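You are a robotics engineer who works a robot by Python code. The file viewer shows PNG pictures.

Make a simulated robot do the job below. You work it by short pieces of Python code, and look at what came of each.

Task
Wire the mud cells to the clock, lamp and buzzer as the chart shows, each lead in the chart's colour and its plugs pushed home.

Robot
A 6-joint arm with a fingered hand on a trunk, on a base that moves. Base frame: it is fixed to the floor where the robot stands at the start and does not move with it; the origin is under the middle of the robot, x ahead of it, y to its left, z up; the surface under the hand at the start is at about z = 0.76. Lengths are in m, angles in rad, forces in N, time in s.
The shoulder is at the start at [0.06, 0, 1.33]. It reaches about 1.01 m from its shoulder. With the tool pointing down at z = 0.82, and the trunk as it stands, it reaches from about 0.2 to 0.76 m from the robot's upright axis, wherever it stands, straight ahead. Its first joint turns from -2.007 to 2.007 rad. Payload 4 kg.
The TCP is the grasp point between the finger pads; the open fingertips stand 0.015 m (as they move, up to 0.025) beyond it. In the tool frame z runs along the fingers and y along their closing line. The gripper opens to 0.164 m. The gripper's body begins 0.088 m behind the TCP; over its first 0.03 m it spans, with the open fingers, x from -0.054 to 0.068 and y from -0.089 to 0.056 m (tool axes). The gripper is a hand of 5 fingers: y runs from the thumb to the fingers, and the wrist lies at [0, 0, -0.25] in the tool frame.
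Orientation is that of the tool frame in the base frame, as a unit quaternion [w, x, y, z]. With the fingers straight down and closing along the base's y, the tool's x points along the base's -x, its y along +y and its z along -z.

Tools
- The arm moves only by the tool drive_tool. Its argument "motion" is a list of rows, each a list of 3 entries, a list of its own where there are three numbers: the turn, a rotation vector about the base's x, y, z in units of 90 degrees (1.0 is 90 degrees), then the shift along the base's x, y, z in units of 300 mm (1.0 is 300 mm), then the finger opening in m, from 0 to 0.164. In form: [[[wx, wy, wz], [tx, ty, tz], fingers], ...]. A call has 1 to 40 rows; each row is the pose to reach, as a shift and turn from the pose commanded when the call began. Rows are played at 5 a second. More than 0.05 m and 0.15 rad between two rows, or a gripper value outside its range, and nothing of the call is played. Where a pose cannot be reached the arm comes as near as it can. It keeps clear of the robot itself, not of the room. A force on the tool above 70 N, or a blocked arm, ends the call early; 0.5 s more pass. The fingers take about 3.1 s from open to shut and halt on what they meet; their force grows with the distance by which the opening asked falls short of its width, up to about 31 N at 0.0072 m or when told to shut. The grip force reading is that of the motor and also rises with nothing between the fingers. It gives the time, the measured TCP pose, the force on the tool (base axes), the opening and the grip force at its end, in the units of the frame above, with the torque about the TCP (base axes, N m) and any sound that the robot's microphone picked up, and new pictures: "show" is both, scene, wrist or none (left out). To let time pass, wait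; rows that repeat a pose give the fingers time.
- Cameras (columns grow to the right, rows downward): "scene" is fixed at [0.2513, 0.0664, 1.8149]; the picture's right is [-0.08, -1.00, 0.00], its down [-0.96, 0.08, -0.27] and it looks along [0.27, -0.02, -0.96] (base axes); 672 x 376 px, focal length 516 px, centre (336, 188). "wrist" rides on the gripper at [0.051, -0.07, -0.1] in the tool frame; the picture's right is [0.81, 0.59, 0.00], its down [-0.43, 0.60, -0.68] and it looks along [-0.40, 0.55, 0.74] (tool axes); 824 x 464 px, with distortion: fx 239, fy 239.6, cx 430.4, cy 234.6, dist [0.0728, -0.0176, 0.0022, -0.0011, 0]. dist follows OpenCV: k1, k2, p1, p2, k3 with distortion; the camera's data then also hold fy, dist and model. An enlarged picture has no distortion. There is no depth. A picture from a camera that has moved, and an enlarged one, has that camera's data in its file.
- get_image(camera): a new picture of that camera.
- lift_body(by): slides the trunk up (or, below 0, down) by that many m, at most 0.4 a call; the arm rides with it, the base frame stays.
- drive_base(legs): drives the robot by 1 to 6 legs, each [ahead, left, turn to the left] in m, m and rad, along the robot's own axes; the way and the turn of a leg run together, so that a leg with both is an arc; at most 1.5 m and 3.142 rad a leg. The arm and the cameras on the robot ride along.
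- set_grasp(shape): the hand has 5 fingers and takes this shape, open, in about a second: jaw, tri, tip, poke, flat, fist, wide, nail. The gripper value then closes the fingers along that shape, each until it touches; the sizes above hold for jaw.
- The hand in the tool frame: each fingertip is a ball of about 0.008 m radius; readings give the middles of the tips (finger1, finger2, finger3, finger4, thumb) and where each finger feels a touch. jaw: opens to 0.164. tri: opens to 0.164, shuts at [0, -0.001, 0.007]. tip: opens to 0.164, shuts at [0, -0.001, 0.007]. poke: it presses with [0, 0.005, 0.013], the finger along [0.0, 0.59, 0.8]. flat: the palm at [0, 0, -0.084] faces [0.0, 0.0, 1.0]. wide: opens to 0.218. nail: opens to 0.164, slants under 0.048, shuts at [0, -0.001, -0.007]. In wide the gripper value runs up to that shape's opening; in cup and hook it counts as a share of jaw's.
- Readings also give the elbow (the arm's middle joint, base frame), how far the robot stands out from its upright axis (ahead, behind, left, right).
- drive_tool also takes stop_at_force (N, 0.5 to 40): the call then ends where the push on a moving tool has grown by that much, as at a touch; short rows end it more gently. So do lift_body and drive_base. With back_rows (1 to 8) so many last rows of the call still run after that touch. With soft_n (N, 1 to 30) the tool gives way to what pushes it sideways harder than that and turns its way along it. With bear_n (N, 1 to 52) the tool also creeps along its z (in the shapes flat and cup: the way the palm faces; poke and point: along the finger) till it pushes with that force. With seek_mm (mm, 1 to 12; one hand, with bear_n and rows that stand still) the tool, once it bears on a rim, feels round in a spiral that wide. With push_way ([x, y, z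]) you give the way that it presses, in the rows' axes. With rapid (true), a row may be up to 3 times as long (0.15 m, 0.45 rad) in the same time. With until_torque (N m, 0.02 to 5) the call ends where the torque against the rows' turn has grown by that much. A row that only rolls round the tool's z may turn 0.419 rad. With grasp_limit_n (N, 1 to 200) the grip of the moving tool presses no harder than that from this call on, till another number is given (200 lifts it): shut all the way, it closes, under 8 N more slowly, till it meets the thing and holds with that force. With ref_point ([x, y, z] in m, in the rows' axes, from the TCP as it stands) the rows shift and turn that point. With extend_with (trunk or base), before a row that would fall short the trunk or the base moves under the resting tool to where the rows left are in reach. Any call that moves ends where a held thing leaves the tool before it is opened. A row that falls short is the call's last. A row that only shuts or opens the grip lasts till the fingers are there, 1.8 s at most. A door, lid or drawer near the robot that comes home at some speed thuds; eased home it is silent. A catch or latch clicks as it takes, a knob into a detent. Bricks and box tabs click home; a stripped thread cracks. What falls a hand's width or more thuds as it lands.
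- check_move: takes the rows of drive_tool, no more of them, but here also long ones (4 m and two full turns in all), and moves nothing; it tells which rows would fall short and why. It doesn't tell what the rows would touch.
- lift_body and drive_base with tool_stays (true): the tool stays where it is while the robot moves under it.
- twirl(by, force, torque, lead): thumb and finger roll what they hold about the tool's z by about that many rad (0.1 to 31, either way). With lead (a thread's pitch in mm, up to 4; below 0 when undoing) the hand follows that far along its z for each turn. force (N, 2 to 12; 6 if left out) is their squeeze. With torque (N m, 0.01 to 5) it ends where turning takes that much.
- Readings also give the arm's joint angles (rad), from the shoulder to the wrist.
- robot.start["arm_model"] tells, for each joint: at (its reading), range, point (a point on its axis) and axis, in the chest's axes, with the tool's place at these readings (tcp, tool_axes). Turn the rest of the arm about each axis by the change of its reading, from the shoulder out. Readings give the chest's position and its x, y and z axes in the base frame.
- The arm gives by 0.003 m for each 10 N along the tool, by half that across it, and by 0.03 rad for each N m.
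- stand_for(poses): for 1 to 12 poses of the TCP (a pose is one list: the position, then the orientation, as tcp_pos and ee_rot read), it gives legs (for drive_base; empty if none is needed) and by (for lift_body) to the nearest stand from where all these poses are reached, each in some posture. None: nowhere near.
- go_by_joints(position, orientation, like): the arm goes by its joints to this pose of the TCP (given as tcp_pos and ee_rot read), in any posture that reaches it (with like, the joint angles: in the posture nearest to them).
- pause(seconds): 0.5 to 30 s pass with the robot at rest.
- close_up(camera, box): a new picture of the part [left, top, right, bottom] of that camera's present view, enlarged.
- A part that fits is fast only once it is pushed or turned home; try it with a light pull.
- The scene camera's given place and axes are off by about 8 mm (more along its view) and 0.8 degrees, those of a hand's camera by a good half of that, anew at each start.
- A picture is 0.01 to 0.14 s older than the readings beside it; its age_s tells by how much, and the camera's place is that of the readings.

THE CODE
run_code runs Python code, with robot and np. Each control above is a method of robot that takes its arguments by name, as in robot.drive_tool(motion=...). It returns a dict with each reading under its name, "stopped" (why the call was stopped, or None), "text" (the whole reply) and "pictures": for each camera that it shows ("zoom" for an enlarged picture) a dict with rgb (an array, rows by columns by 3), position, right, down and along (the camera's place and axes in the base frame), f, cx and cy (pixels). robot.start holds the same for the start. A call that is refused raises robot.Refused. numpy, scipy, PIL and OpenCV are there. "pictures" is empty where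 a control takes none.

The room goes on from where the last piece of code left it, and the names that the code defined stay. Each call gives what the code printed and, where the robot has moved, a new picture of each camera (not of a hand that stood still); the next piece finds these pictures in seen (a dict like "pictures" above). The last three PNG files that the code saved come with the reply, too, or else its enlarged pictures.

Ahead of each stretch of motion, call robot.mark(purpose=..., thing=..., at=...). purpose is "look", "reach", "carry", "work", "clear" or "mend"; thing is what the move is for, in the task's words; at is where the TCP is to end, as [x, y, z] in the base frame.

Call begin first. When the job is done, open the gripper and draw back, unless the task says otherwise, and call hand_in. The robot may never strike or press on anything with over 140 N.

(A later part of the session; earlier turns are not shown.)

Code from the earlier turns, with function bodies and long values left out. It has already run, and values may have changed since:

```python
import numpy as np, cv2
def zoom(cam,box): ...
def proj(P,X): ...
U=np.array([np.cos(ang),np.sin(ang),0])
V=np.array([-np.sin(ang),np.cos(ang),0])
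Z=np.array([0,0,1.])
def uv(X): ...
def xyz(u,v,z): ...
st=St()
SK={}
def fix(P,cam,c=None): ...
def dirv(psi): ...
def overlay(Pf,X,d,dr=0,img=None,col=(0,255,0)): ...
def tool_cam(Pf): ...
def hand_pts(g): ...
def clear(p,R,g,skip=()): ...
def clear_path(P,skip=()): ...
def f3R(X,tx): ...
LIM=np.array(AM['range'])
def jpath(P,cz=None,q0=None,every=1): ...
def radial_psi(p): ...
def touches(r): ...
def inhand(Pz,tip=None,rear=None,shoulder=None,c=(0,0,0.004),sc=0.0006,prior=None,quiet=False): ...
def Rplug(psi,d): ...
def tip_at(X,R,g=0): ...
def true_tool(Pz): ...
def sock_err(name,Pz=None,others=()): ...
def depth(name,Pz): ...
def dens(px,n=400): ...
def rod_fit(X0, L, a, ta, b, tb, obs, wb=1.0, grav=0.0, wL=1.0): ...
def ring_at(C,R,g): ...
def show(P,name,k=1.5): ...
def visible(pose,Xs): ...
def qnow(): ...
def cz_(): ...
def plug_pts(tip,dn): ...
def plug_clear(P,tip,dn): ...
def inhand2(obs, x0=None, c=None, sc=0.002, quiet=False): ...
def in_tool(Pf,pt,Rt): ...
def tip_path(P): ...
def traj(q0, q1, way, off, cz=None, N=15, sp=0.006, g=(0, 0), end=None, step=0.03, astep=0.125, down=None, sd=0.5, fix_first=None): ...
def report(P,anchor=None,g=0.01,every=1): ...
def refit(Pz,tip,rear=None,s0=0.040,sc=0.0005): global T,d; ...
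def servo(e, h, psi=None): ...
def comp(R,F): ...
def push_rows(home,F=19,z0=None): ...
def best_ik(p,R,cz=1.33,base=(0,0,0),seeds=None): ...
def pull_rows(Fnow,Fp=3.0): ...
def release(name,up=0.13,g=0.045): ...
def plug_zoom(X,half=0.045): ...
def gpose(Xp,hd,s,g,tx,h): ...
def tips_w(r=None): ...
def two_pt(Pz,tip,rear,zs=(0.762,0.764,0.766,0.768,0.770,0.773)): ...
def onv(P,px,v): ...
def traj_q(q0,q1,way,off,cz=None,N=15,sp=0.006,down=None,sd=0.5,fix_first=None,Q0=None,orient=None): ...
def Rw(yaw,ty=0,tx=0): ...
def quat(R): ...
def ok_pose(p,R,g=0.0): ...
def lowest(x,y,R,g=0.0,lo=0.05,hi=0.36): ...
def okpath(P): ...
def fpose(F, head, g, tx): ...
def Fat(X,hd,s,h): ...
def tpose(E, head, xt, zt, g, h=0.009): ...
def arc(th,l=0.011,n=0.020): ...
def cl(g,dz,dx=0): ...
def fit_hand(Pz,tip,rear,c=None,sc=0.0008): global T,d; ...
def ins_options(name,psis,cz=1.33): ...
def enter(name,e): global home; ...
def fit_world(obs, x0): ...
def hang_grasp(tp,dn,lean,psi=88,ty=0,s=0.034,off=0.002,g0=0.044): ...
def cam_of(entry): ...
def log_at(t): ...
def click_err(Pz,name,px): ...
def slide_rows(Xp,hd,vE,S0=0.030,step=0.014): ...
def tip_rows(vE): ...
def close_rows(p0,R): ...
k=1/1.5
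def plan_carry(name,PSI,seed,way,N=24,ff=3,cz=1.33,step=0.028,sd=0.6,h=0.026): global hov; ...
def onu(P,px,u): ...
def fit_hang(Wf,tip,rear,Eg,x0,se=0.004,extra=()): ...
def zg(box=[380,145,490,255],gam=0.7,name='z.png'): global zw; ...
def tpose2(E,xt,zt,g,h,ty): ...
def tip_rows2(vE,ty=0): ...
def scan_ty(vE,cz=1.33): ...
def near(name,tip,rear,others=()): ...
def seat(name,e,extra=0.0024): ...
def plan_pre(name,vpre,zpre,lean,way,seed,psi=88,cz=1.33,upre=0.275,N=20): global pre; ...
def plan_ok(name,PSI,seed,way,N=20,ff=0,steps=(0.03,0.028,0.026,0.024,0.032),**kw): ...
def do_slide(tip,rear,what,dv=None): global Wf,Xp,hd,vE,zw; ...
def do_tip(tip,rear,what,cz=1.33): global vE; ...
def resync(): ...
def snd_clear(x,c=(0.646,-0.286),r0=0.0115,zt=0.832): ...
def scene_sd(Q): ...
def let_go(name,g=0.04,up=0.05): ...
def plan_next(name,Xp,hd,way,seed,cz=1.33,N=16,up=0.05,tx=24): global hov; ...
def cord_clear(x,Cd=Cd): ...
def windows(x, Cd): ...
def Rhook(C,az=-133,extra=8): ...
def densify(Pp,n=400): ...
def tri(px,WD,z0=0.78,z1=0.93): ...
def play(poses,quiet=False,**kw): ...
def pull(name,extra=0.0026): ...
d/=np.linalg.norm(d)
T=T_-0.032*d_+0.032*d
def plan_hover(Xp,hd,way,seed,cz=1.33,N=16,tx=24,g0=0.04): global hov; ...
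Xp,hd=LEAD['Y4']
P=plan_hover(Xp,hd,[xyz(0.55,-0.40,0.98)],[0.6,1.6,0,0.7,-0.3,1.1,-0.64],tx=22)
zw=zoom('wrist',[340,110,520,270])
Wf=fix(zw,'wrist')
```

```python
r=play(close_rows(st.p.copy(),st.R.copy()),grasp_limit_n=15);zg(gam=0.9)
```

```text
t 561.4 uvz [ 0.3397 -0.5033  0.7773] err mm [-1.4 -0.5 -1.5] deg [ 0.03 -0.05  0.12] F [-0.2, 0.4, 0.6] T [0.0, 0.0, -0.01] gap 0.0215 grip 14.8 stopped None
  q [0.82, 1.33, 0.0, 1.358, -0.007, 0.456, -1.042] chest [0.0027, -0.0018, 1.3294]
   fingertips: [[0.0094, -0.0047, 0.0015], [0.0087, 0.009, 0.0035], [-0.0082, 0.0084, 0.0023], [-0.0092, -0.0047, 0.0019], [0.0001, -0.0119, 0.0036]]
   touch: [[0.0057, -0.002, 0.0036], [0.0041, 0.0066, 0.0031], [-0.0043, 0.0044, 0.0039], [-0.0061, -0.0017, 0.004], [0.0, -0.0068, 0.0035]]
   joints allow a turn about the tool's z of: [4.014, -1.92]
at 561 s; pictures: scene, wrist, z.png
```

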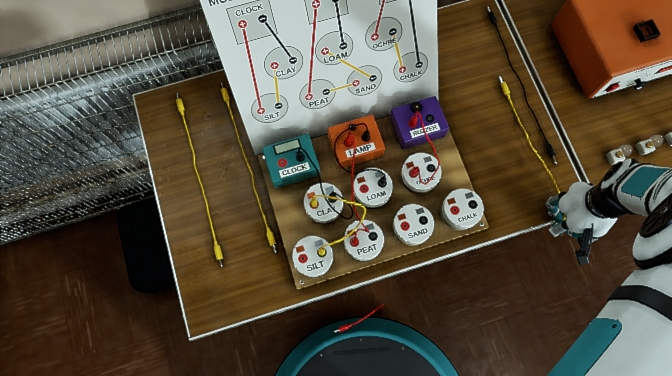

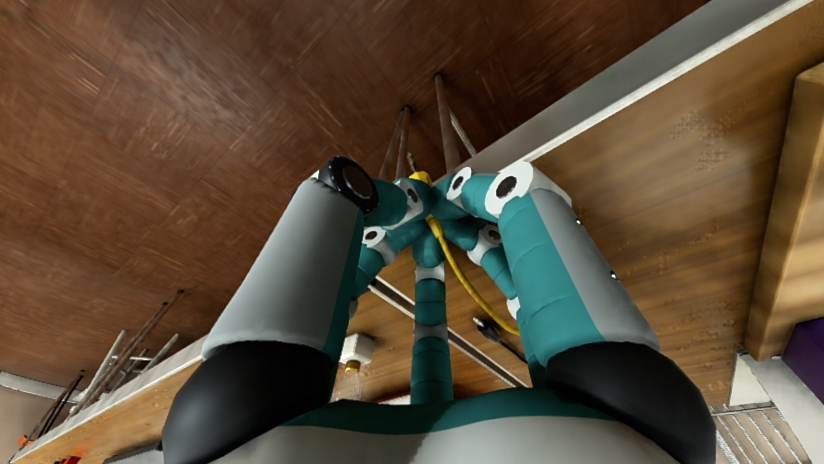

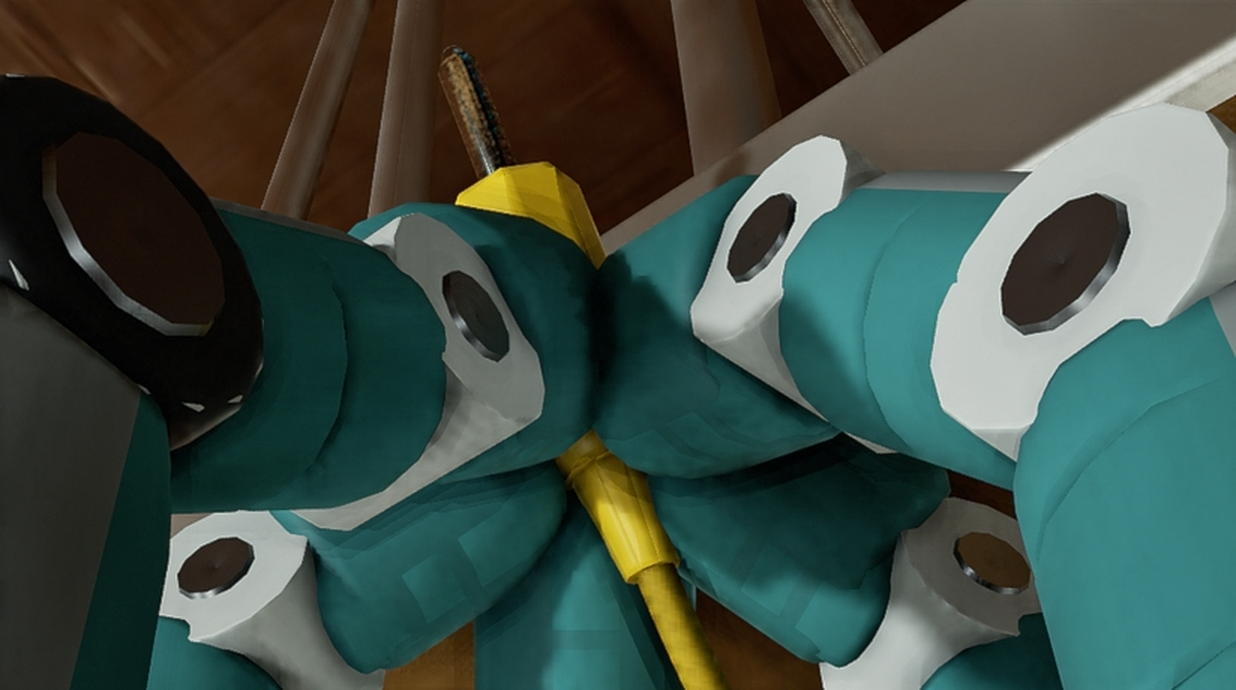

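```python
fit_hand(zw,(454*k,48*k),(652*k,567*k))
for psi in (-86,-75,-60,-45):
    x=tip_at(SK['CHALK+']+0.026*Z,Rplug(psi,d),0);print(psi,best_ik(x[0],x[1]))
```

```text
T [ 0.0016 -0.0249  0.0398] d [ 0.014 -0.577  0.817] tilt 35.2 sd [0.0003 0.0003 0.0006 0.01   0.0211] cost 1.4
 s of fingers [0.0428, 0.0491, 0.05, 0.0428, 0.0371] world dir [-0.58  0.01 -0.82]
-86 (np.float64(0.0), np.float64(-0.16), [0.25, 1.17, 0.0, 1.45, -0.33, 1.09, 2.84])
-75 (np.float64(0.0), np.float64(-0.22), [0.21, 1.15, 0.0, 1.52, -0.43, 1.03, 2.78])
-60 (np.float64(0.0), np.float64(-0.31), [0.16, 1.11, 0.0, 1.62, 2.55, -0.93, -0.42])
-45 (np.float64(0.0), np.float64(-0.5), [0.11, 1.07, 0.0, 1.74, 2.36, -0.82, -0.44])
at 561 s; pictures: none, as the robot has not moved
```

```python
ins_options('CHALK+',(-160,-150,-140,-130,-120,-110,-100,-86))
print(LIM)
```

```text
-160 (0.0362, 'SAND', 'f3.0') [[0.55, 1.29, 0.0, 1.35, 0.3, 1.09, -2.92], [0.55, 1.29, 0.0, 1.35, -2.85, -1.09, 0.22], [0.55, 1.29, 0.0, 1.34, 0.3, 1.09, -2.92]]
-150 (0.0356, 'SAND', 'f3.0') [[0.51, 1.31, 0.0, 1.3, 0.21, 1.13, -2.98]]
-140 (0.0354, 'SAND', 'f3.0') []
-130 (0.035, 'SAND', 'f4.0') []
-120 (0.0337, 'SAND', 'f4.0') []
-110 (0.0311, 'OCHRE', 'f5.1') []
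-100 (0.0265, 'OCHRE', 'f5.1') [[0.3, 1.31, 0.0, 1.3, -0.21, 1.13, 2.94]]
-86 (0.0231, 'OCHRE', 'f5.1') [[0.25, 1.28, 0.0, 1.37, -0.33, 1.06, 2.85], [0.25, 1.28, 0.0, 1.37, 2.81, -1.06, -0.29]]
[[-1.9548  1.9548]
 [-0.3142  2.7053]
 [ 0.      0.    ]
 [ 0.0349  2.5656]
 [-2.8623  2.8623]
 [-1.4137  1.4137]
 [-3.002   3.002 ]]
at 561 s; pictures: none, as the robot has not moved
```

```python
PSI=-80
way=[xyz(0.290,-0.503,0.86),xyz(0.278,-0.49,1.00),xyz(0.272,-0.44,1.04),xyz(0.268,-0.36,1.00),xyz(0.275,-0.295,0.91),xyz(0.33,-0.284,0.868)]
P=plan_ok('CHALK+',PSI,[0.23,1.16,0,1.5,-0.38,1.06,2.8],way,N=26,ff=3)
print(len(P));jpath(P,every=3);clear_path(P)
for i,x in enumerate(P):
    print(i,uv(x[0]+x[1]@T).round(3),'plug tilt %.0f'%np.degrees(np.arccos(-(x[1]@d)[2])),'win %.0f'%np.degrees(np.arctan2(x[1][:,1]@V,x[1][:,1]@U)))
```

```text
end q [ 0.22  1.16  0.    1.49 -0.38  1.06  2.8 ]
30
0 [ 0.82  1.29  1.4  -0.03  0.45 -1.02] dq 0.04 e 0.0000 margin 0.97 elbow [ 0.23 -0.32  1.39] wrist [ 0.34 -0.5   1.04]
3 [ 0.83  1.03  1.67 -0.17  0.35 -0.77] dq 0.11 e 0.0000 margin 0.90 elbow [ 0.22 -0.3   1.48] wrist [ 0.32 -0.48  1.13]
6 [ 0.85  0.8   1.88 -0.25  0.25 -0.38] dq 0.13 e 0.0000 margin 0.68 elbow [ 0.19 -0.26  1.55] wrist [ 0.29 -0.45  1.2 ]
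9 [ 0.86  0.61  2.02 -0.32  0.22  0.01] dq 0.13 e 0.0000 margin 0.54 elbow [ 0.17 -0.22  1.6 ] wrist [ 0.27 -0.43  1.26]
12 [ 0.85  0.43  2.15 -0.39  0.26  0.45] dq 0.15 e 0.0000 margin 0.41 elbow [ 0.15 -0.17  1.63] wrist [ 0.26 -0.39  1.31]
15 [ 0.78  0.37  2.24 -0.45  0.35  0.91] dq 0.15 e 0.0000 margin 0.32 elbow [ 0.15 -0.15  1.64] wrist [ 0.27 -0.35  1.31]
18 [ 0.68  0.48  2.24 -0.48  0.45  1.37] dq 0.15 e 0.0000 margin 0.33 elbow [ 0.18 -0.17  1.63] wrist [ 0.3  -0.33  1.27]
21 [ 0.57  0.68  2.14 -0.49  0.58  1.8 ] dq 0.14 e 0.0000 margin 0.43 elbow [ 0.23 -0.19  1.58] wrist [ 0.35 -0.31  1.21]
24 [ 0.42  0.9   1.93 -0.46  0.74  2.23] dq 0.15 e 0.0000 margin 0.64 elbow [ 0.3  -0.2   1.52] wrist [ 0.43 -0.29  1.14]
27 [ 0.28  1.08  1.64 -0.41  0.95  2.62] dq 0.13 e 0.0000 margin 0.38 elbow [ 0.35 -0.17  1.46] wrist [ 0.52 -0.27  1.11]
29 [ 0.22  1.16  1.49 -0.38  1.06  2.8 ] dq 0.06 e 0.0000 margin 0.20 elbow [ 0.36 -0.16  1.44] wrist [ 0.57 -0.26  1.1 ]
max dq 0.16 max e 0.0000 min margin 0.20
min clearance (0.0171, 'table', 'f2.0', 0) of 30 rows
0 [ 0.312 -0.502  0.754] plug tilt 36 win 0
1 [ 0.305 -0.503  0.783] plug tilt 36 win -1
2 [ 0.299 -0.504  0.812] plug tilt 36 win -3
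3 [ 0.294 -0.504  0.84 ] plug tilt 35 win -7
4 [ 0.29  -0.503  0.868] plug tilt 33 win -13
5 [ 0.287 -0.502  0.894] plug tilt 31 win -19
6 [ 0.286 -0.501  0.918] plug tilt 28 win -26
7 [ 0.284 -0.499  0.94 ] plug tilt 26 win -32
8 [ 0.283 -0.497  0.961] plug tilt 23 win -38
9 [ 0.281 -0.494  0.981] plug tilt 21 win -45
10 [ 0.279 -0.489  0.999] plug tilt 19 win -52
11 [ 0.276 -0.48   1.016] plug tilt 17 win -59
12 [ 0.275 -0.463  1.03 ] plug tilt 17 win -66
13 [ 0.273 -0.443  1.038] plug tilt 17 win -73
14 [ 0.271 -0.421  1.034] plug tilt 19 win -80
15 [ 0.269 -0.4    1.026] plug tilt 21 win -86
16 [ 0.269 -0.38   1.015] plug tilt 23 win -92
17 [ 0.268 -0.362  1.   ] plug tilt 24 win -99
18 [ 0.269 -0.346  0.985] plug tilt 26 win -105
19 [ 0.271 -0.332  0.967] plug tilt 26 win -110
20 [ 0.272 -0.318  0.948] plug tilt 26 win -116
21 [ 0.273 -0.306  0.929] plug tilt 26 win -122
22 [ 0.276 -0.296  0.91 ] plug tilt 25 win -127
23 [ 0.287 -0.289  0.893] plug tilt 22 win -132
24 [ 0.31  -0.286  0.877] plug tilt 19 win -138
25 [ 0.335 -0.284  0.866] plug tilt 15 win -144
26 [ 0.359 -0.282  0.858] plug tilt 11 win -151
27 [ 0.383 -0.282  0.852] plug tilt 7 win -158
28 [ 0.409 -0.282  0.849] plug tilt 2 win -166
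29 [ 0.422 -0.283  0.848] plug tilt 0 win -170
at 561 s; pictures: scene, wrist
```

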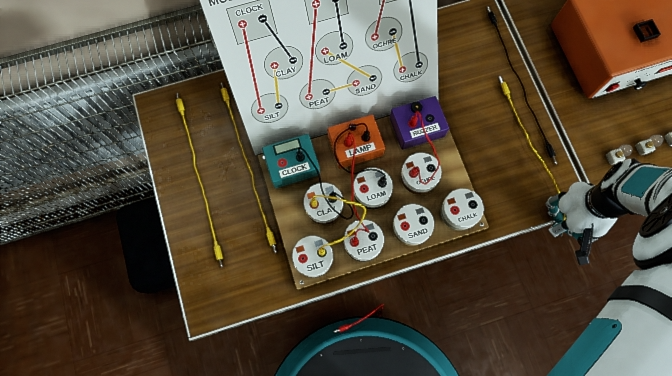

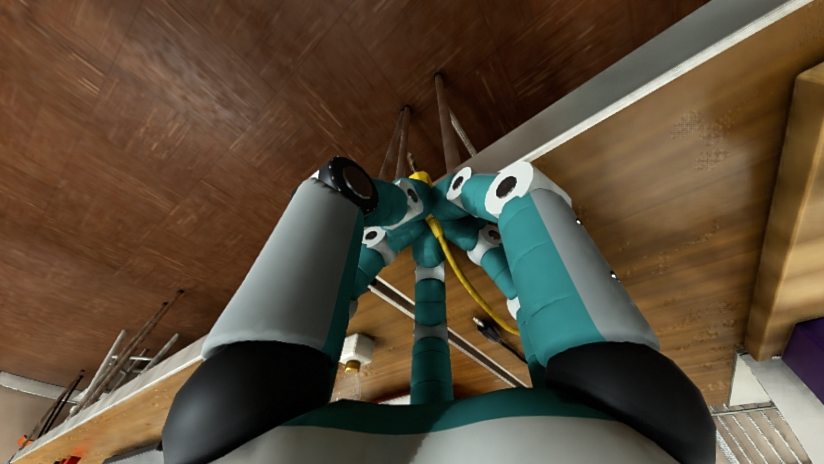

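```python
robot.mark(purpose='carry',thing='yellow lead plug to CHALK +',at=[float(a) for a in P[-1][0]])
r=play(P);zg([380,135,490,250],gam=0.9)
```

```text
t 568.4 uvz [ 0.4239 -0.2812  0.8936] err mm [-0.7  0.1 -1.3] deg [-0.13 -0.05  0.11] F [0.0, -0.1, 0.5] T [-0.01, 0.01, -0.02] gap 0.0203 grip 15.4 stopped None
  q [0.225, 1.147, 0.0, 1.504, -0.387, 1.047, 2.806] chest [0.0033, 0.0, 1.3287]
   fingertips: [[0.0105, -0.0041, 0.0029], [0.0083, 0.0082, 0.0025], [-0.0081, 0.008, 0.0022], [-0.0092, -0.0047, 0.0019], [-0.0002, -0.0109, 0.0024]]
   touch: [[0.0068, -0.0014, 0.0048], [0.0035, 0.0049, 0.0042], [-0.0037, 0.0055, 0.0041], [-0.0058, -0.0022, 0.0047], [0.0, -0.0066, 0.0041]]
   joints allow a turn about the tool's z of: [0.175, -5.76]
at 569 s; pictures: scene, wrist, z.png
```

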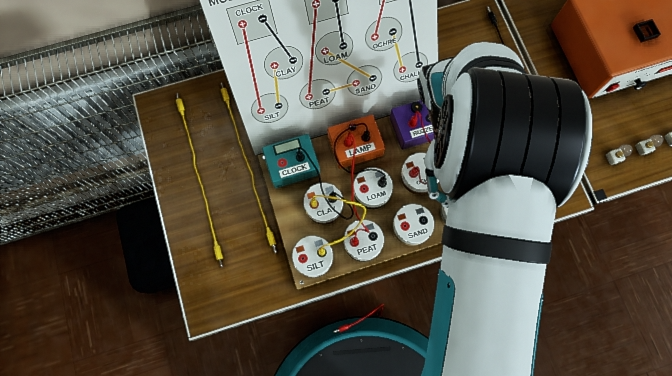

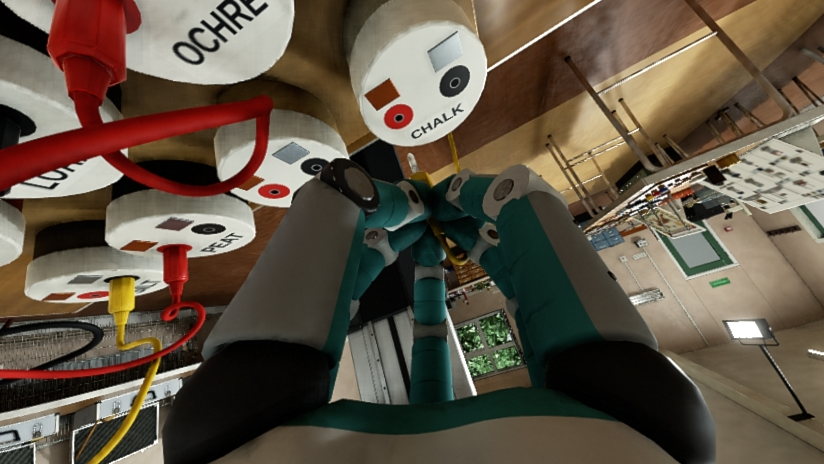

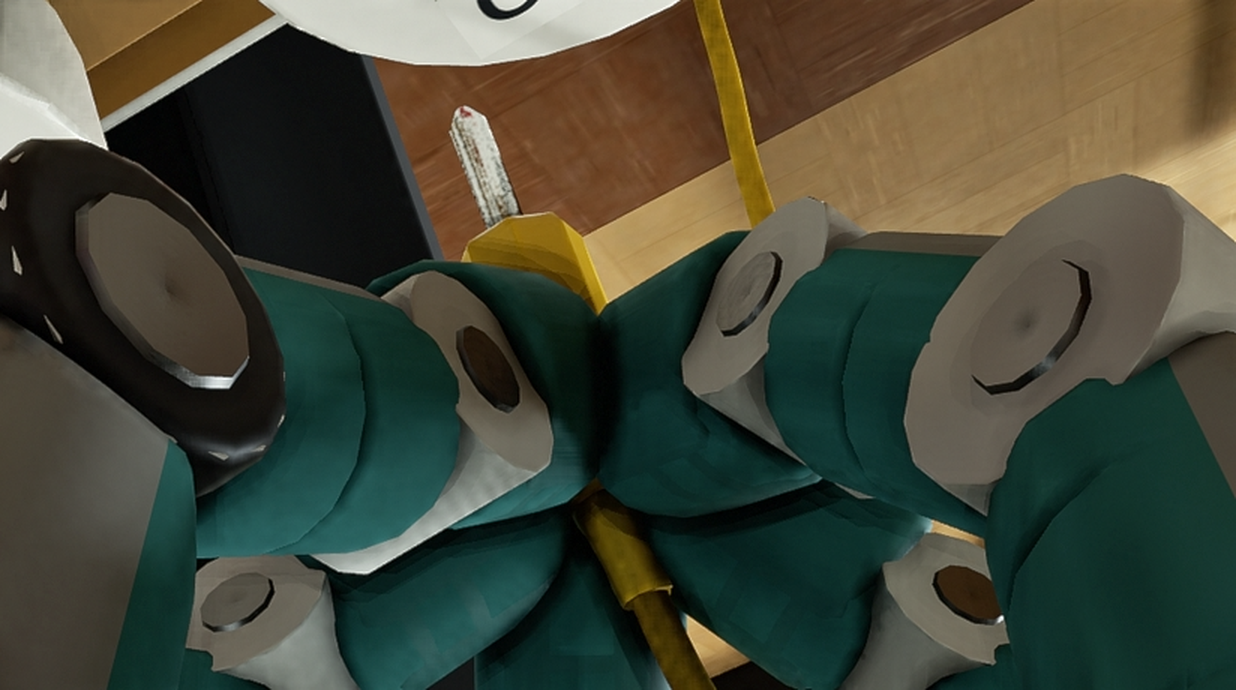

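```python
H,lab=hand_pts(0.006);print(sorted(set(lab)))
x=tip_at(SK['CHALK+']-0.018*Z,Rplug(PSI,d),0.006);print('cam at home',uv(x[0]+x[1]@np.array([0.051,-0.07,-0.1])),'OCHRE+',uv(SK['OCHRE+']),clear(*x,skip=('CHALK',)))
near('CHALK+',(465,108),(647,590),['CHALK-'])
```

```text
['body', 'cam', 'f1.0', 'f1.1', 'f1.2', 'f2.0', 'f2.1', 'f2.2', 'f3.0', 'f3.1', 'f3.2', 'f4.0', 'f4.1', 'f4.2', 'f5.0', 'f5.1', 'f5.2']
cam at home [ 0.5464 -0.3128  0.8915] OCHRE+ [ 0.5178 -0.2307  0.822 ] (0.0224, 'OCHRE', 'f5.1')
T [ 0.001  -0.0238  0.0419] d [ 0.    -0.543  0.84 ] tilt 32.9 sd [0.0003 0.0003 0.0006 0.0093 0.0184] cost 1.0
 s of fingers [0.0435, 0.0505, 0.0506, 0.044, 0.0402] world dir [-0.04  0.   -1.  ]
CHALK+ d(uv) mm [-0.7 -0.2] R 9.45 q 1.0 | CHALK- d(uv) mm [-0.8 -0.3] R 9.45 q 1.0 | 
tip - socket mm [-2.95  1.6  24.37] seen dir [-0.039  -0.0041 -0.9992]
(0.0345, 'CHALK', 'f5.0')
t 570.1 uvz [ 0.4256 -0.2837  0.8744] err mm [ 0.8 -0.2 -1.3] deg [ 0.17  0.35 -0.15] F [-0.6, -0.4, -0.6] T [0.02, 0.03, 0.02] gap 0.0203 grip 15.0 stopped None
  q [0.234, 1.173, 0.0, 1.503, -0.393, 0.986, 2.813] chest [0.0033, -0.0001, 1.3287]
   fingertips: [[0.0105, -0.0041, 0.0029], [0.0083, 0.0082, 0.0025], [-0.0081, 0.008, 0.0022], [-0.0092, -0.0047, 0.0019], [-0.0002, -0.0109, 0.0024]]
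   touch: [[0.0057, -0.002, 0.0043], [0.0035, 0.0052, 0.0039], [-0.0035, 0.0056, 0.0039], [-0.0052, -0.0018, 0.0042], [-0.0004, -0.0067, 0.0042]]
   joints allow a turn about the tool's z of: [0.175, -5.76]
at 570 s; pictures: scene, wrist, z.png
```

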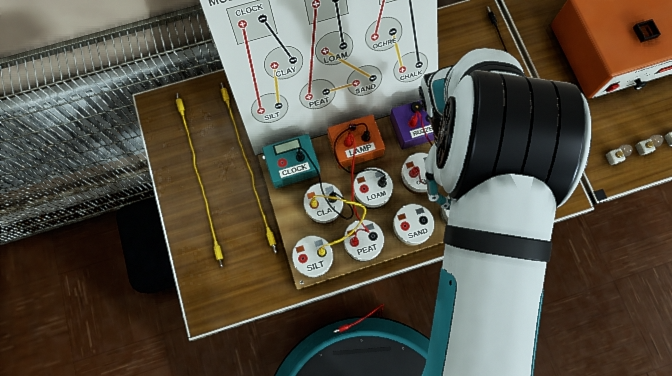

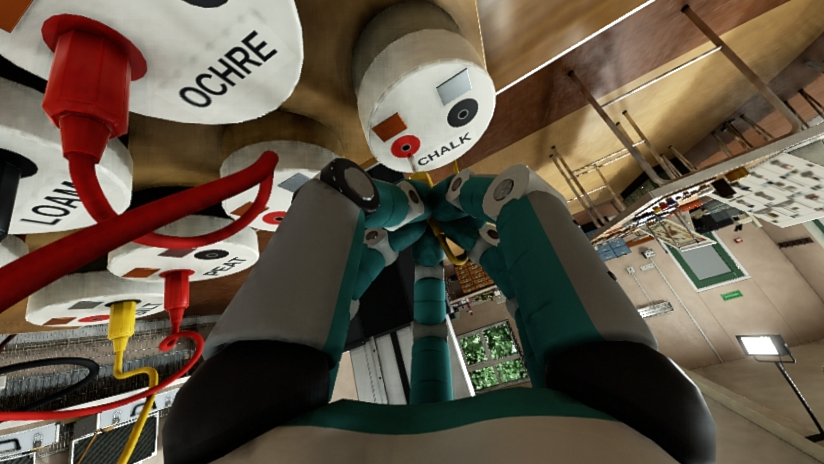

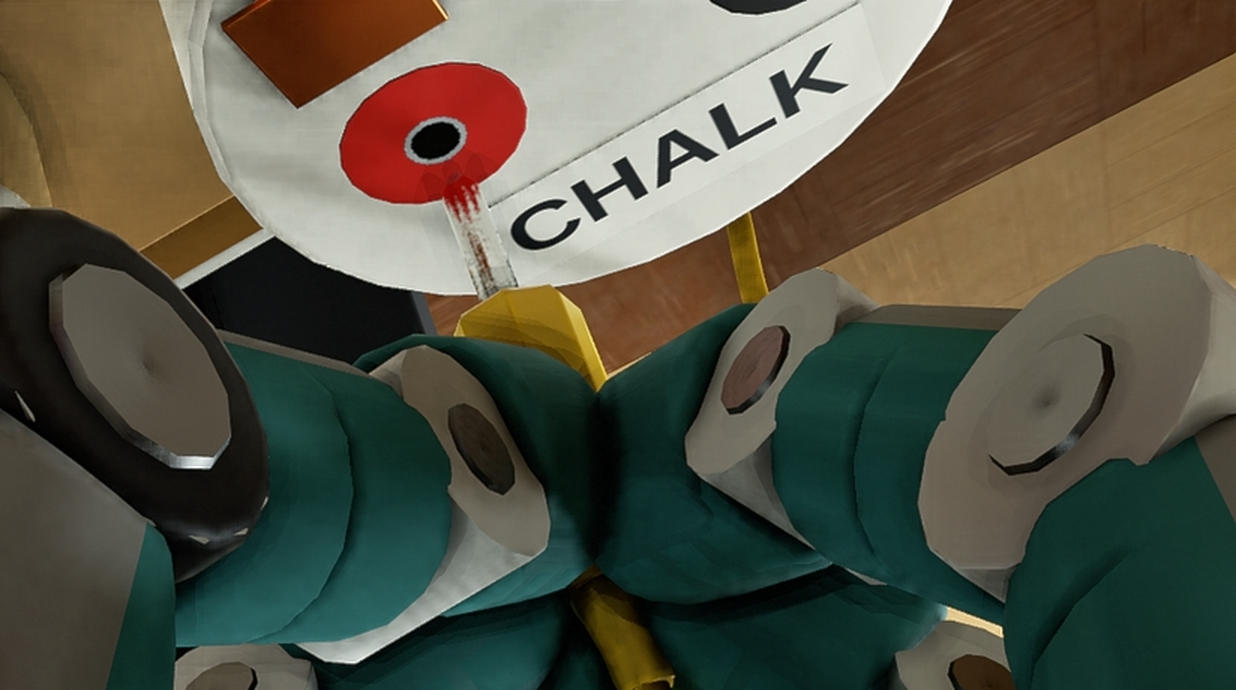

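```python
print('pred',proj(tool_cam(zw),T)/k)
refit(zw,(457*k,180*k),s0=0.045)
e=click_err(zw,'CHALK+',(436*k,140.5*k))
if np.hypot(*e[:2])<0.003:
    ok=seat('CHALK+',e,0.0022);print(ok)
zg([340,90,560,300],gam=0.9)
```

```text
pred [457.402  174.5639]
T [ 0.0006 -0.0233  0.0422] d [-0.009 -0.533  0.846] tilt 32.2 moved mm [-0.5  0.5  0.3] cost 0.1
tip - socket mm [-1.32 -0.58  4.12] socket vs map [0.7 0.  0. ]
t 571.9 uvz [ 0.4263 -0.2823  0.8589] err mm [-0.3  0.7 -0.7] deg [ 0.17  0.35 -0.15] F [-0.7, -0.7, 3.0] T [0.01, 0.05, 0.05] gap 0.0206 grip 15.3 stopped None
  q [0.232, 1.213, 0.0, 1.47, -0.394, 0.981, 2.819] chest [0.0031, 0.0001, 1.3287]
   fingertips: [[0.01, -0.003, 0.0033], [0.0083, 0.0082, 0.0025], [-0.0081, 0.008, 0.0022], [-0.0092, -0.0047, 0.0019], [-0.0002, -0.0109, 0.0024]]
   touch: [[0.0063, -0.0021, 0.0052], [0.004, 0.0054, 0.0042], [-0.0051, 0.0049, 0.0042], [-0.0061, -0.0021, 0.0043], [-0.0008, -0.0076, 0.0037]]
   joints allow a turn about the tool's z of: [0.175, -5.76]
left to home mm 6.0
t 573.1 uvz [ 0.427  -0.2834  0.8518] err mm [1.8 0.3 3.1] deg [ 0.02  0.32 -0.11] F [-0.6, 0.2, 14.3] T [0.02, 0.06, 0.0] gap 0.0201 grip 22.0 stopped None
  q [0.232, 1.236, 0.0, 1.45, -0.396, 0.979, 2.82] chest [0.0016, 0.0012, 1.3282]
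   fingertips: [[0.0089, -0.0036, 0.002], [0.0069, 0.0079, 0.0029], [-0.0081, 0.008, 0.0022], [-0.0103, -0.0033, 0.0022], [0.0005, -0.0099, 0.0019]]
   touch: [[0.0051, -0.0018, 0.0039], [0.0037, 0.0052, 0.0041], [-0.005, 0.0043, 0.0042], [-0.0062, -0.0026, 0.0033], [0.0009, -0.0054, 0.0041]]
   joints allow a turn about the tool's z of: [0.175, -5.76]
   heard: snap
snap True
tip - socket (model) mm [  0.8  -0.5 -18.5]
pull force [0.7, -0.7, -3.9]
tip - socket (model) mm [  0.5  -0.7 -17.1]
True
at 575 s; pictures: scene, wrist, z.png
```

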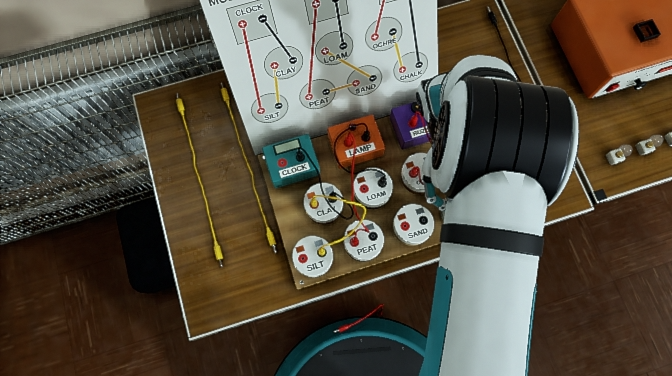

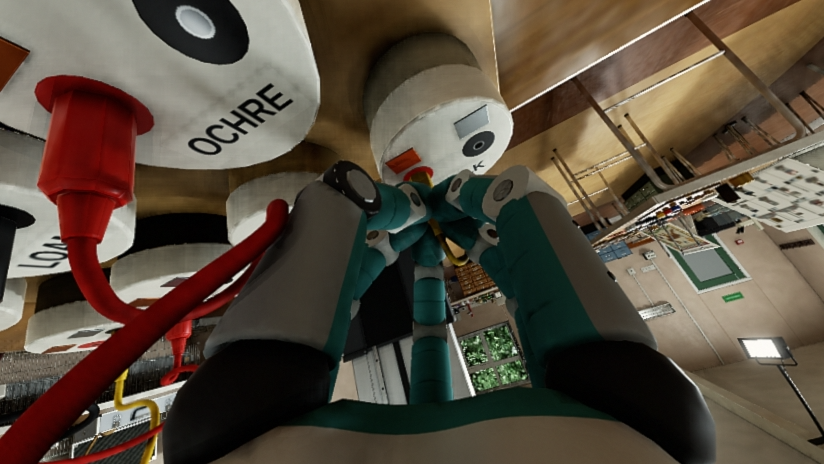

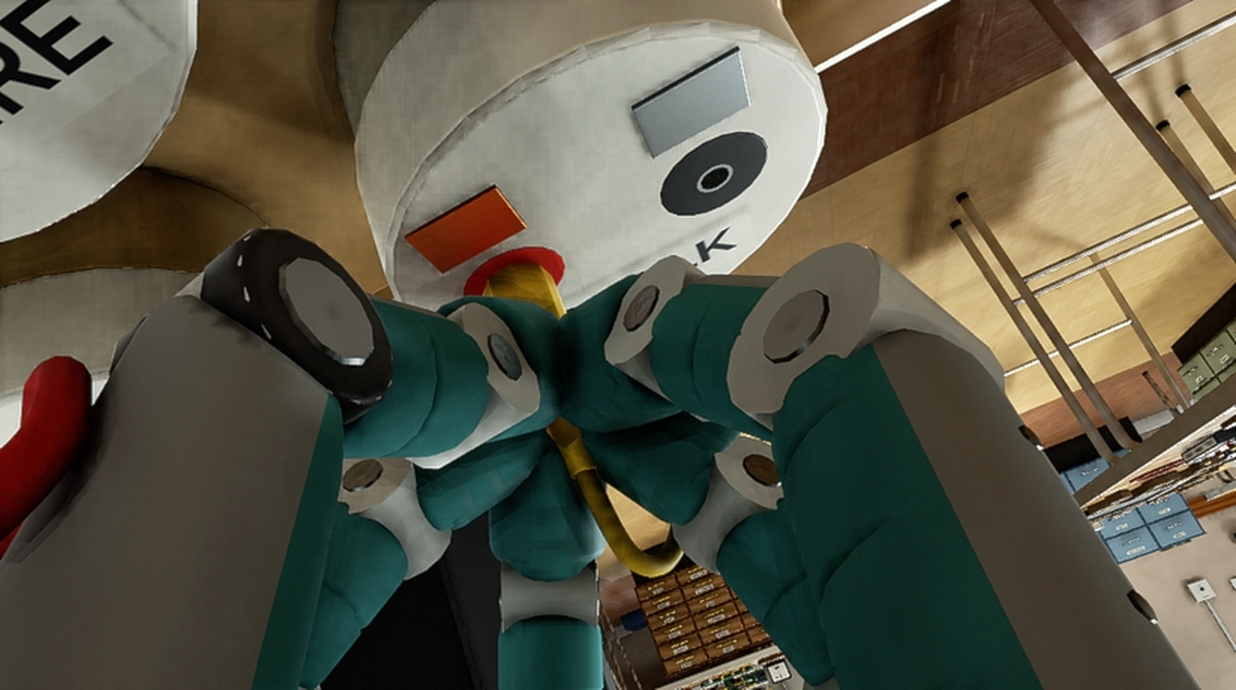

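```python
way=[xyz(0.40,-0.29,0.96),xyz(0.29,-0.30,0.92),xyz(0.235,-0.30,0.80)]
P=plan_pre('CHALK+',-0.295,0.66,26,way,[0.9,1.7,0,2.0,-0.8,-1.0,-0.6],N=24)
print(len(P));jpath(P,every=3);clear_path(P)
for x in P: print(uv(x[0]).round(3),'z-axis',uv(x[1][:,2]).round(2),'win %.0f'%np.degrees(np.arctan2(x[1][:,1]@V,x[1][:,1]@U)))
```

```text
pre q [ 0.98  1.57  0.    1.81 -0.82 -0.58 -0.4 ]
29
0 [ 0.23  1.23  1.46 -0.4   0.98  2.82] dq 0.01 e 0.0000 margin 0.18 elbow [ 0.37 -0.17  1.41] wrist [ 0.56 -0.26  1.07]
3 [ 0.22  1.1   1.54 -0.38  1.02  2.8 ] dq 0.06 e 0.0000 margin 0.20 elbow [ 0.36 -0.16  1.46] wrist [ 0.56 -0.26  1.12]
6 [ 0.26  0.94  1.7  -0.4   0.98  2.45] dq 0.14 e 0.0000 margin 0.43 elbow [ 0.33 -0.16  1.51] wrist [ 0.53 -0.26  1.17]
9 [ 0.34  0.88  1.85 -0.44  0.86  2.03] dq 0.14 e 0.0000 margin 0.55 elbow [ 0.31 -0.17  1.52] wrist [ 0.47 -0.28  1.17]
12 [ 0.45  0.88  1.98 -0.49  0.7   1.61] dq 0.14 e 0.0000 margin 0.58 elbow [ 0.29 -0.2   1.53] wrist [ 0.41 -0.29  1.15]
15 [ 0.55  0.92  2.05 -0.54  0.5   1.2 ] dq 0.14 e 0.0000 margin 0.51 elbow [ 0.28 -0.23  1.51] wrist [ 0.35 -0.3   1.12]
18 [ 0.68  1.04  2.06 -0.61  0.25  0.8 ] dq 0.14 e 0.0000 margin 0.50 elbow [ 0.26 -0.27  1.47] wrist [ 0.29 -0.31  1.07]
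21 [ 0.79  1.17  2.04 -0.73 -0.01  0.46] dq 0.09 e 0.0000 margin 0.53 elbow [ 0.24 -0.3   1.43] wrist [ 0.24 -0.31  1.02]
24 [ 0.9   1.34  1.97 -0.75 -0.28  0.02] dq 0.13 e 0.0001 margin 0.60 elbow [ 0.21 -0.33  1.37] wrist [ 0.2  -0.31  0.97]
27 [ 0.97  1.53  1.84 -0.81 -0.54 -0.35] dq 0.12 e 0.0000 margin 0.73 elbow [ 0.19 -0.34  1.3 ] wrist [ 0.17 -0.29  0.9 ]
28 [ 0.98  1.57  1.81 -0.82 -0.58 -0.4 ] dq 0.06 e 0.0000 margin 0.75 elbow [ 0.18 -0.34  1.29] wrist [ 0.16 -0.29  0.89]
max dq 0.18 max e 0.0002 min margin 0.18
min clearance (-0.0, 'plugCHALK+', 'f5.0', 0) of 29 rows
[ 0.426 -0.283  0.855] z-axis [-0.53 -0.09 -0.84] win -170
[ 0.426 -0.283  0.863] z-axis [-0.53 -0.09 -0.84] win -170
[ 0.428 -0.283  0.884] z-axis [-0.53 -0.09 -0.84] win -170
[ 0.43  -0.282  0.912] z-axis [-0.53 -0.09 -0.84] win -170
[ 0.426 -0.284  0.924] z-axis [-0.53 -0.09 -0.84] win -165
[ 0.417 -0.287  0.945] z-axis [-0.52 -0.1  -0.85] win -156
[ 0.405 -0.289  0.957] z-axis [-0.51 -0.1  -0.86] win -148
[ 0.391 -0.291  0.96 ] z-axis [-0.5  -0.09 -0.86] win -139
[ 0.374 -0.294  0.957] z-axis [-0.49 -0.08 -0.87] win -132
[ 0.354 -0.296  0.951] z-axis [-0.48 -0.07 -0.87] win -124
[ 0.332 -0.298  0.943] z-axis [-0.48 -0.06 -0.88] win -117
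[ 0.312 -0.299  0.934] z-axis [-0.47 -0.04 -0.88] win -110
[ 0.296 -0.3    0.925] z-axis [-0.45 -0.03 -0.89] win -104
[ 0.284 -0.3    0.914] z-axis [-0.42 -0.02 -0.91] win -97
[ 0.273 -0.3    0.901] z-axis [-0.39 -0.01 -0.92] win -91
[ 0.262 -0.3    0.885] z-axis [-0.35  0.   -0.94] win -84
[ 0.253 -0.3    0.867] z-axis [-0.31  0.02 -0.95] win -77
[ 0.245 -0.3    0.847] z-axis [-0.27  0.03 -0.96] win -70
[ 0.239 -0.3    0.828] z-axis [-0.21  0.04 -0.98] win -63
[ 0.236 -0.3    0.809] z-axis [-0.16  0.05 -0.99] win -56
[ 0.235 -0.3    0.791] z-axis [-0.09  0.05 -0.99] win -49
[ 0.236 -0.3    0.774] z-axis [-0.03  0.06 -1.  ] win -43
[ 0.238 -0.299  0.757] z-axis [ 0.04  0.05 -1.  ] win -36
[ 0.241 -0.299  0.74 ] z-axis [ 0.11  0.05 -0.99] win -30
[ 0.246 -0.298  0.723] z-axis [ 0.19  0.04 -0.98] win -24
[ 0.252 -0.297  0.706] z-axis [ 0.26  0.03 -0.97] win -18
[ 0.259 -0.296  0.689] z-axis [ 0.33  0.01 -0.94] win -12
[ 0.268 -0.295  0.673] z-axis [ 0.4  -0.01 -0.92] win -5
[ 0.272 -0.295  0.665] z-axis [ 0.44 -0.02 -0.9 ] win -2
at 575 s; pictures: scene, wrist
```

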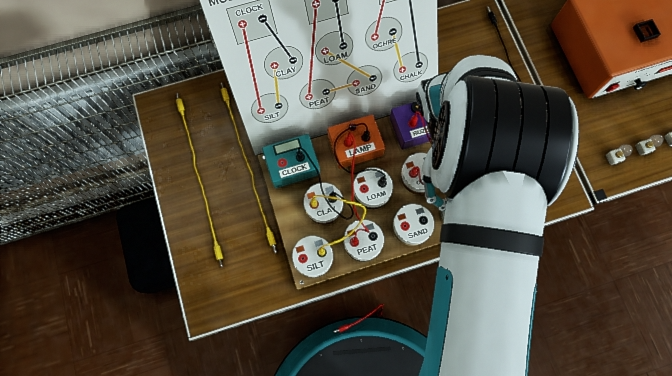

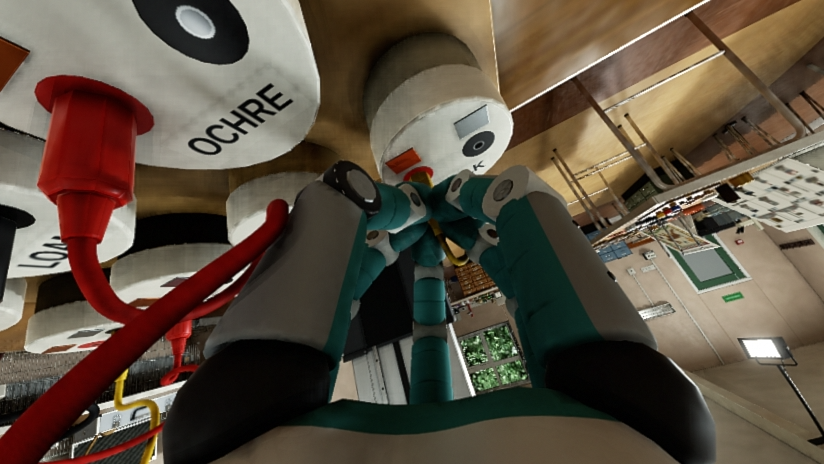

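```python
robot.mark(purpose='clear',thing='yellow lead plug in CHALK +',at=[float(a) for a in P[5][0]])
r=play(P[:6],quiet=True)
robot.mark(purpose='reach',thing='yellow lead, hanging second plug',at=[float(a) for a in P[-1][0]])
r=play(P[6:])
zw=zoom('wrist',[330,110,590,370]);Wf=fix(zw,'wrist');show(zw['rgb'],'z.png',1.5)
```

```text
t 581.3 uvz [ 0.2716 -0.2953  0.6646] err mm [-0.6 -0.5 -0.8] deg [-0.25  0.02  0.24] F [-1.2, -0.4, -0.2] T [0.01, 0.03, 0.0] gap 0.0534 grip 0.1 stopped None
  q [0.986, 1.564, 0.0, 1.817, -0.819, -0.586, -0.414] chest [0.0004, -0.0009, 1.329]
   fingertips: [[0.0325, -0.0112, 0.0073], [0.0191, 0.0292, 0.0065], [-0.0199, 0.0274, 0.0074], [-0.0332, -0.0114, 0.0072], [0.0003, -0.0364, 0.007]]
   joints allow a turn about the tool's z of: [3.316, -2.618]
at 581 s; pictures: scene, wrist, z.png
```

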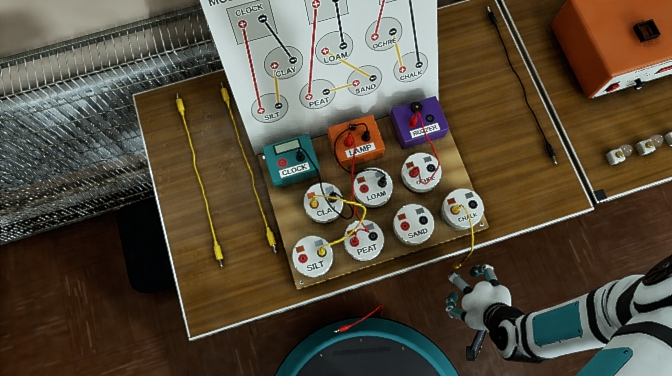

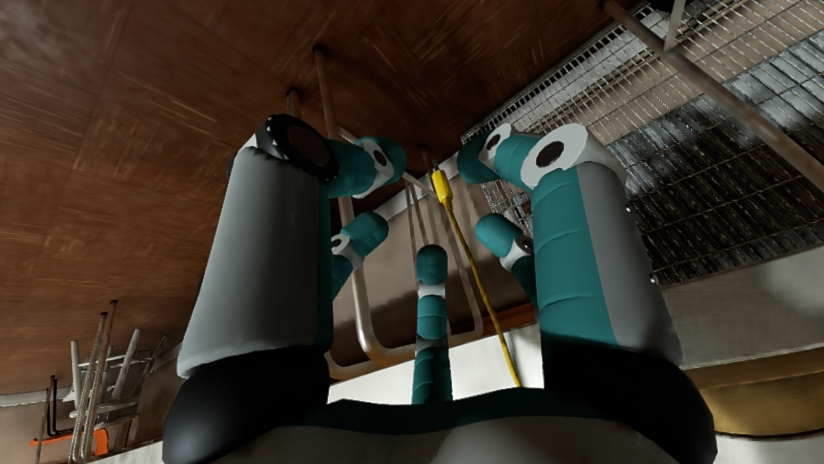

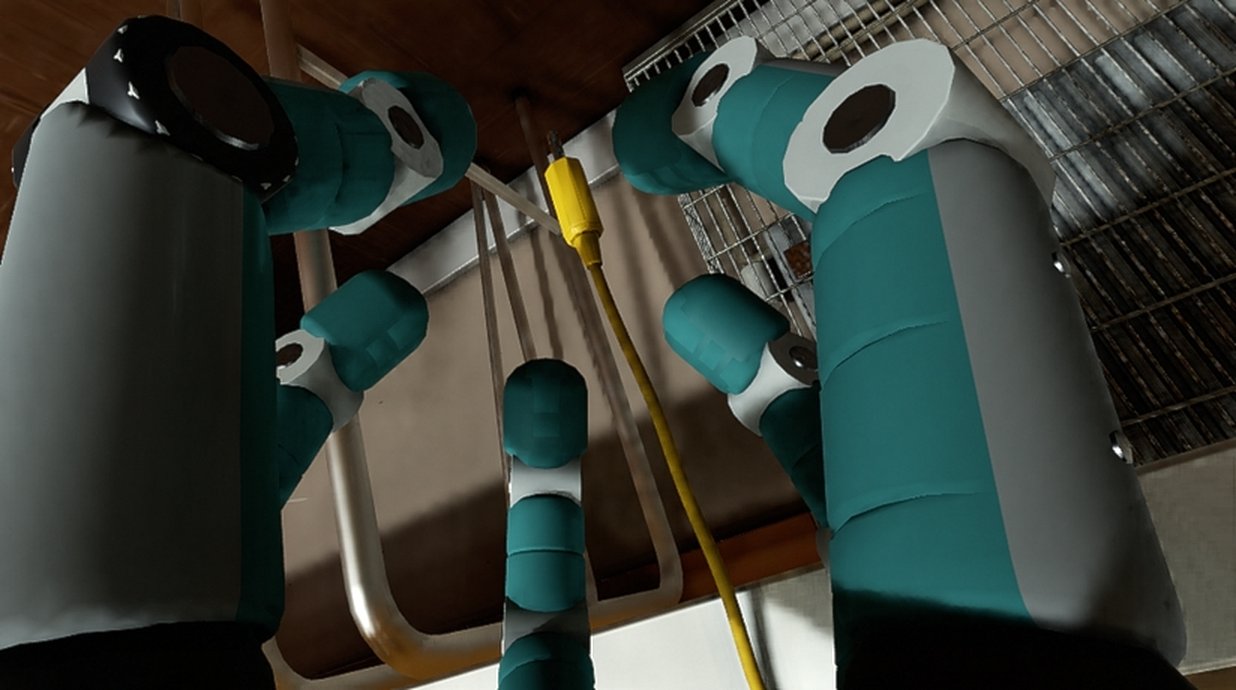

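```python
zw=zoom('wrist',[390,140,510,230]);Wf=fix(zw,'wrist');show(np.clip((zw['rgb']/255.)**0.7*255,0,255).astype(np.uint8),'z.png',1.5)
zs=zoom('scene',[420,225,532,288]);Sf=fix(zs,'scene');show(np.clip((zs['rgb']/255.)**0.7*255,0,255).astype(np.uint8),'s.png',1.5)
```

```text
at 581 s; pictures: z.png, s.png
```

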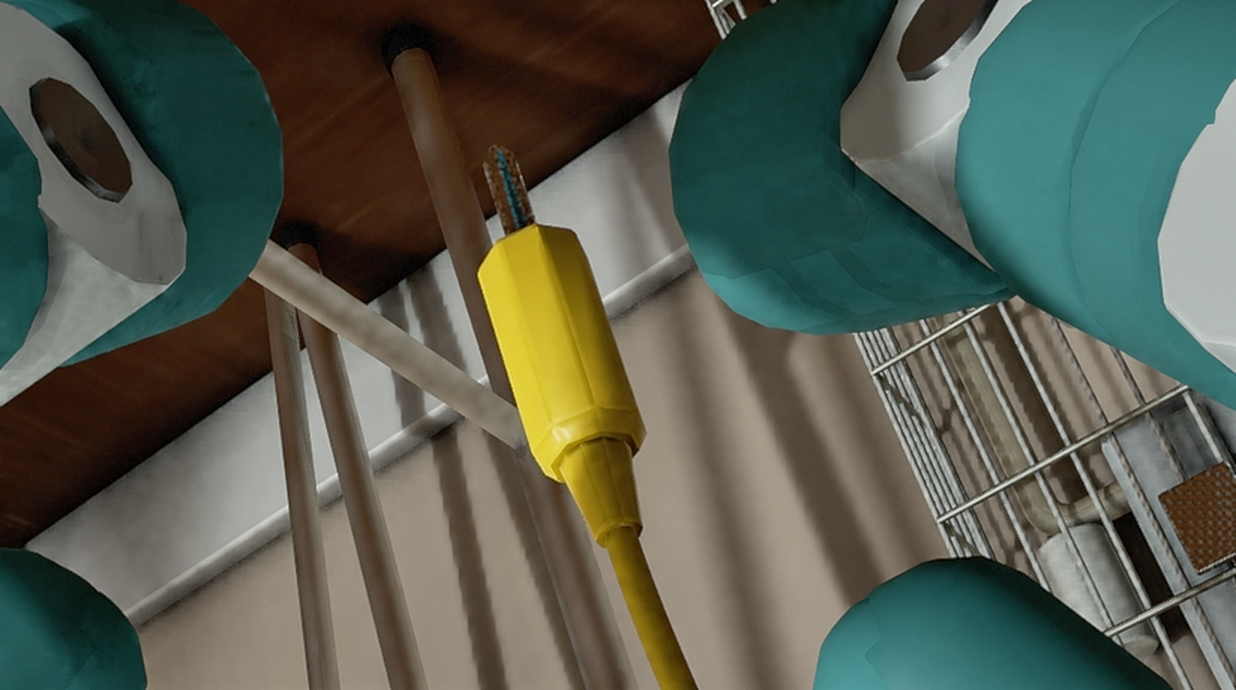

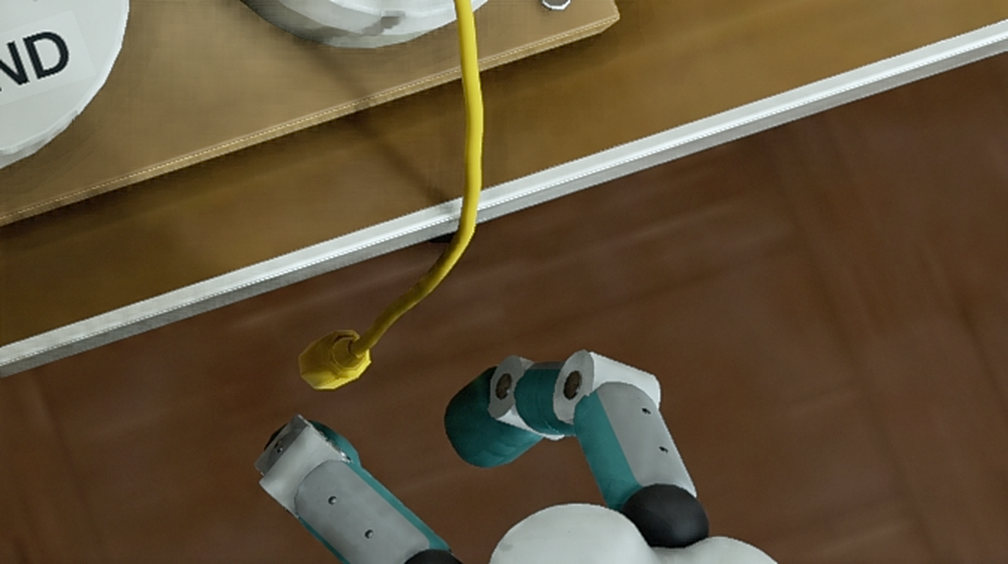

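```python
A=lambda x,y:np.array([x*k,y*k])
tp,dn=fit_world([(Wf,0,A(499,147),0.3),(Wf,0.055,A(618,530),0.3),(Sf,0.055,A(358,349),1.5),(Sf,0.018,A(322,367),2.0)],xyz(0.33,-0.29,0.62))
P=hang_grasp(tp,dn,22,psi=90,s=0.034,off=0.0,g0=0.044)
print(plug_clear(P,tp,dn));print([clear(*x) for x in P]);jpath(P,every=0);print(okpath(P))
show(overlay(Wf,tp,dn),'o.png',1.5)
```

```text
tip [ 0.3326 -0.3029  0.5712] dir [ 0.014  0.03  -0.999] sd [0.001  0.0003 0.0008 0.0138 0.0076] cost 0.5
[0.0287, 0.0174, 0.0098, 0.0078, 0.0077, 0.0103, 0.0125, -0.0079]
[(0.0327, 'table', 'f2.2'), (0.0285, 'table', 'f2.2'), (0.0275, 'table', 'f2.2'), (0.0257, 'table', 'f2.2'), (0.0193, 'table', 'body'), (0.0077, 'table', 'body'), (0.002, 'table', 'body'), (0.002, 'table', 'body')]
max dq 0.05 max e 0.0001 min margin 0.78
True
at 581 s; pictures: scene, wrist, o.png
```

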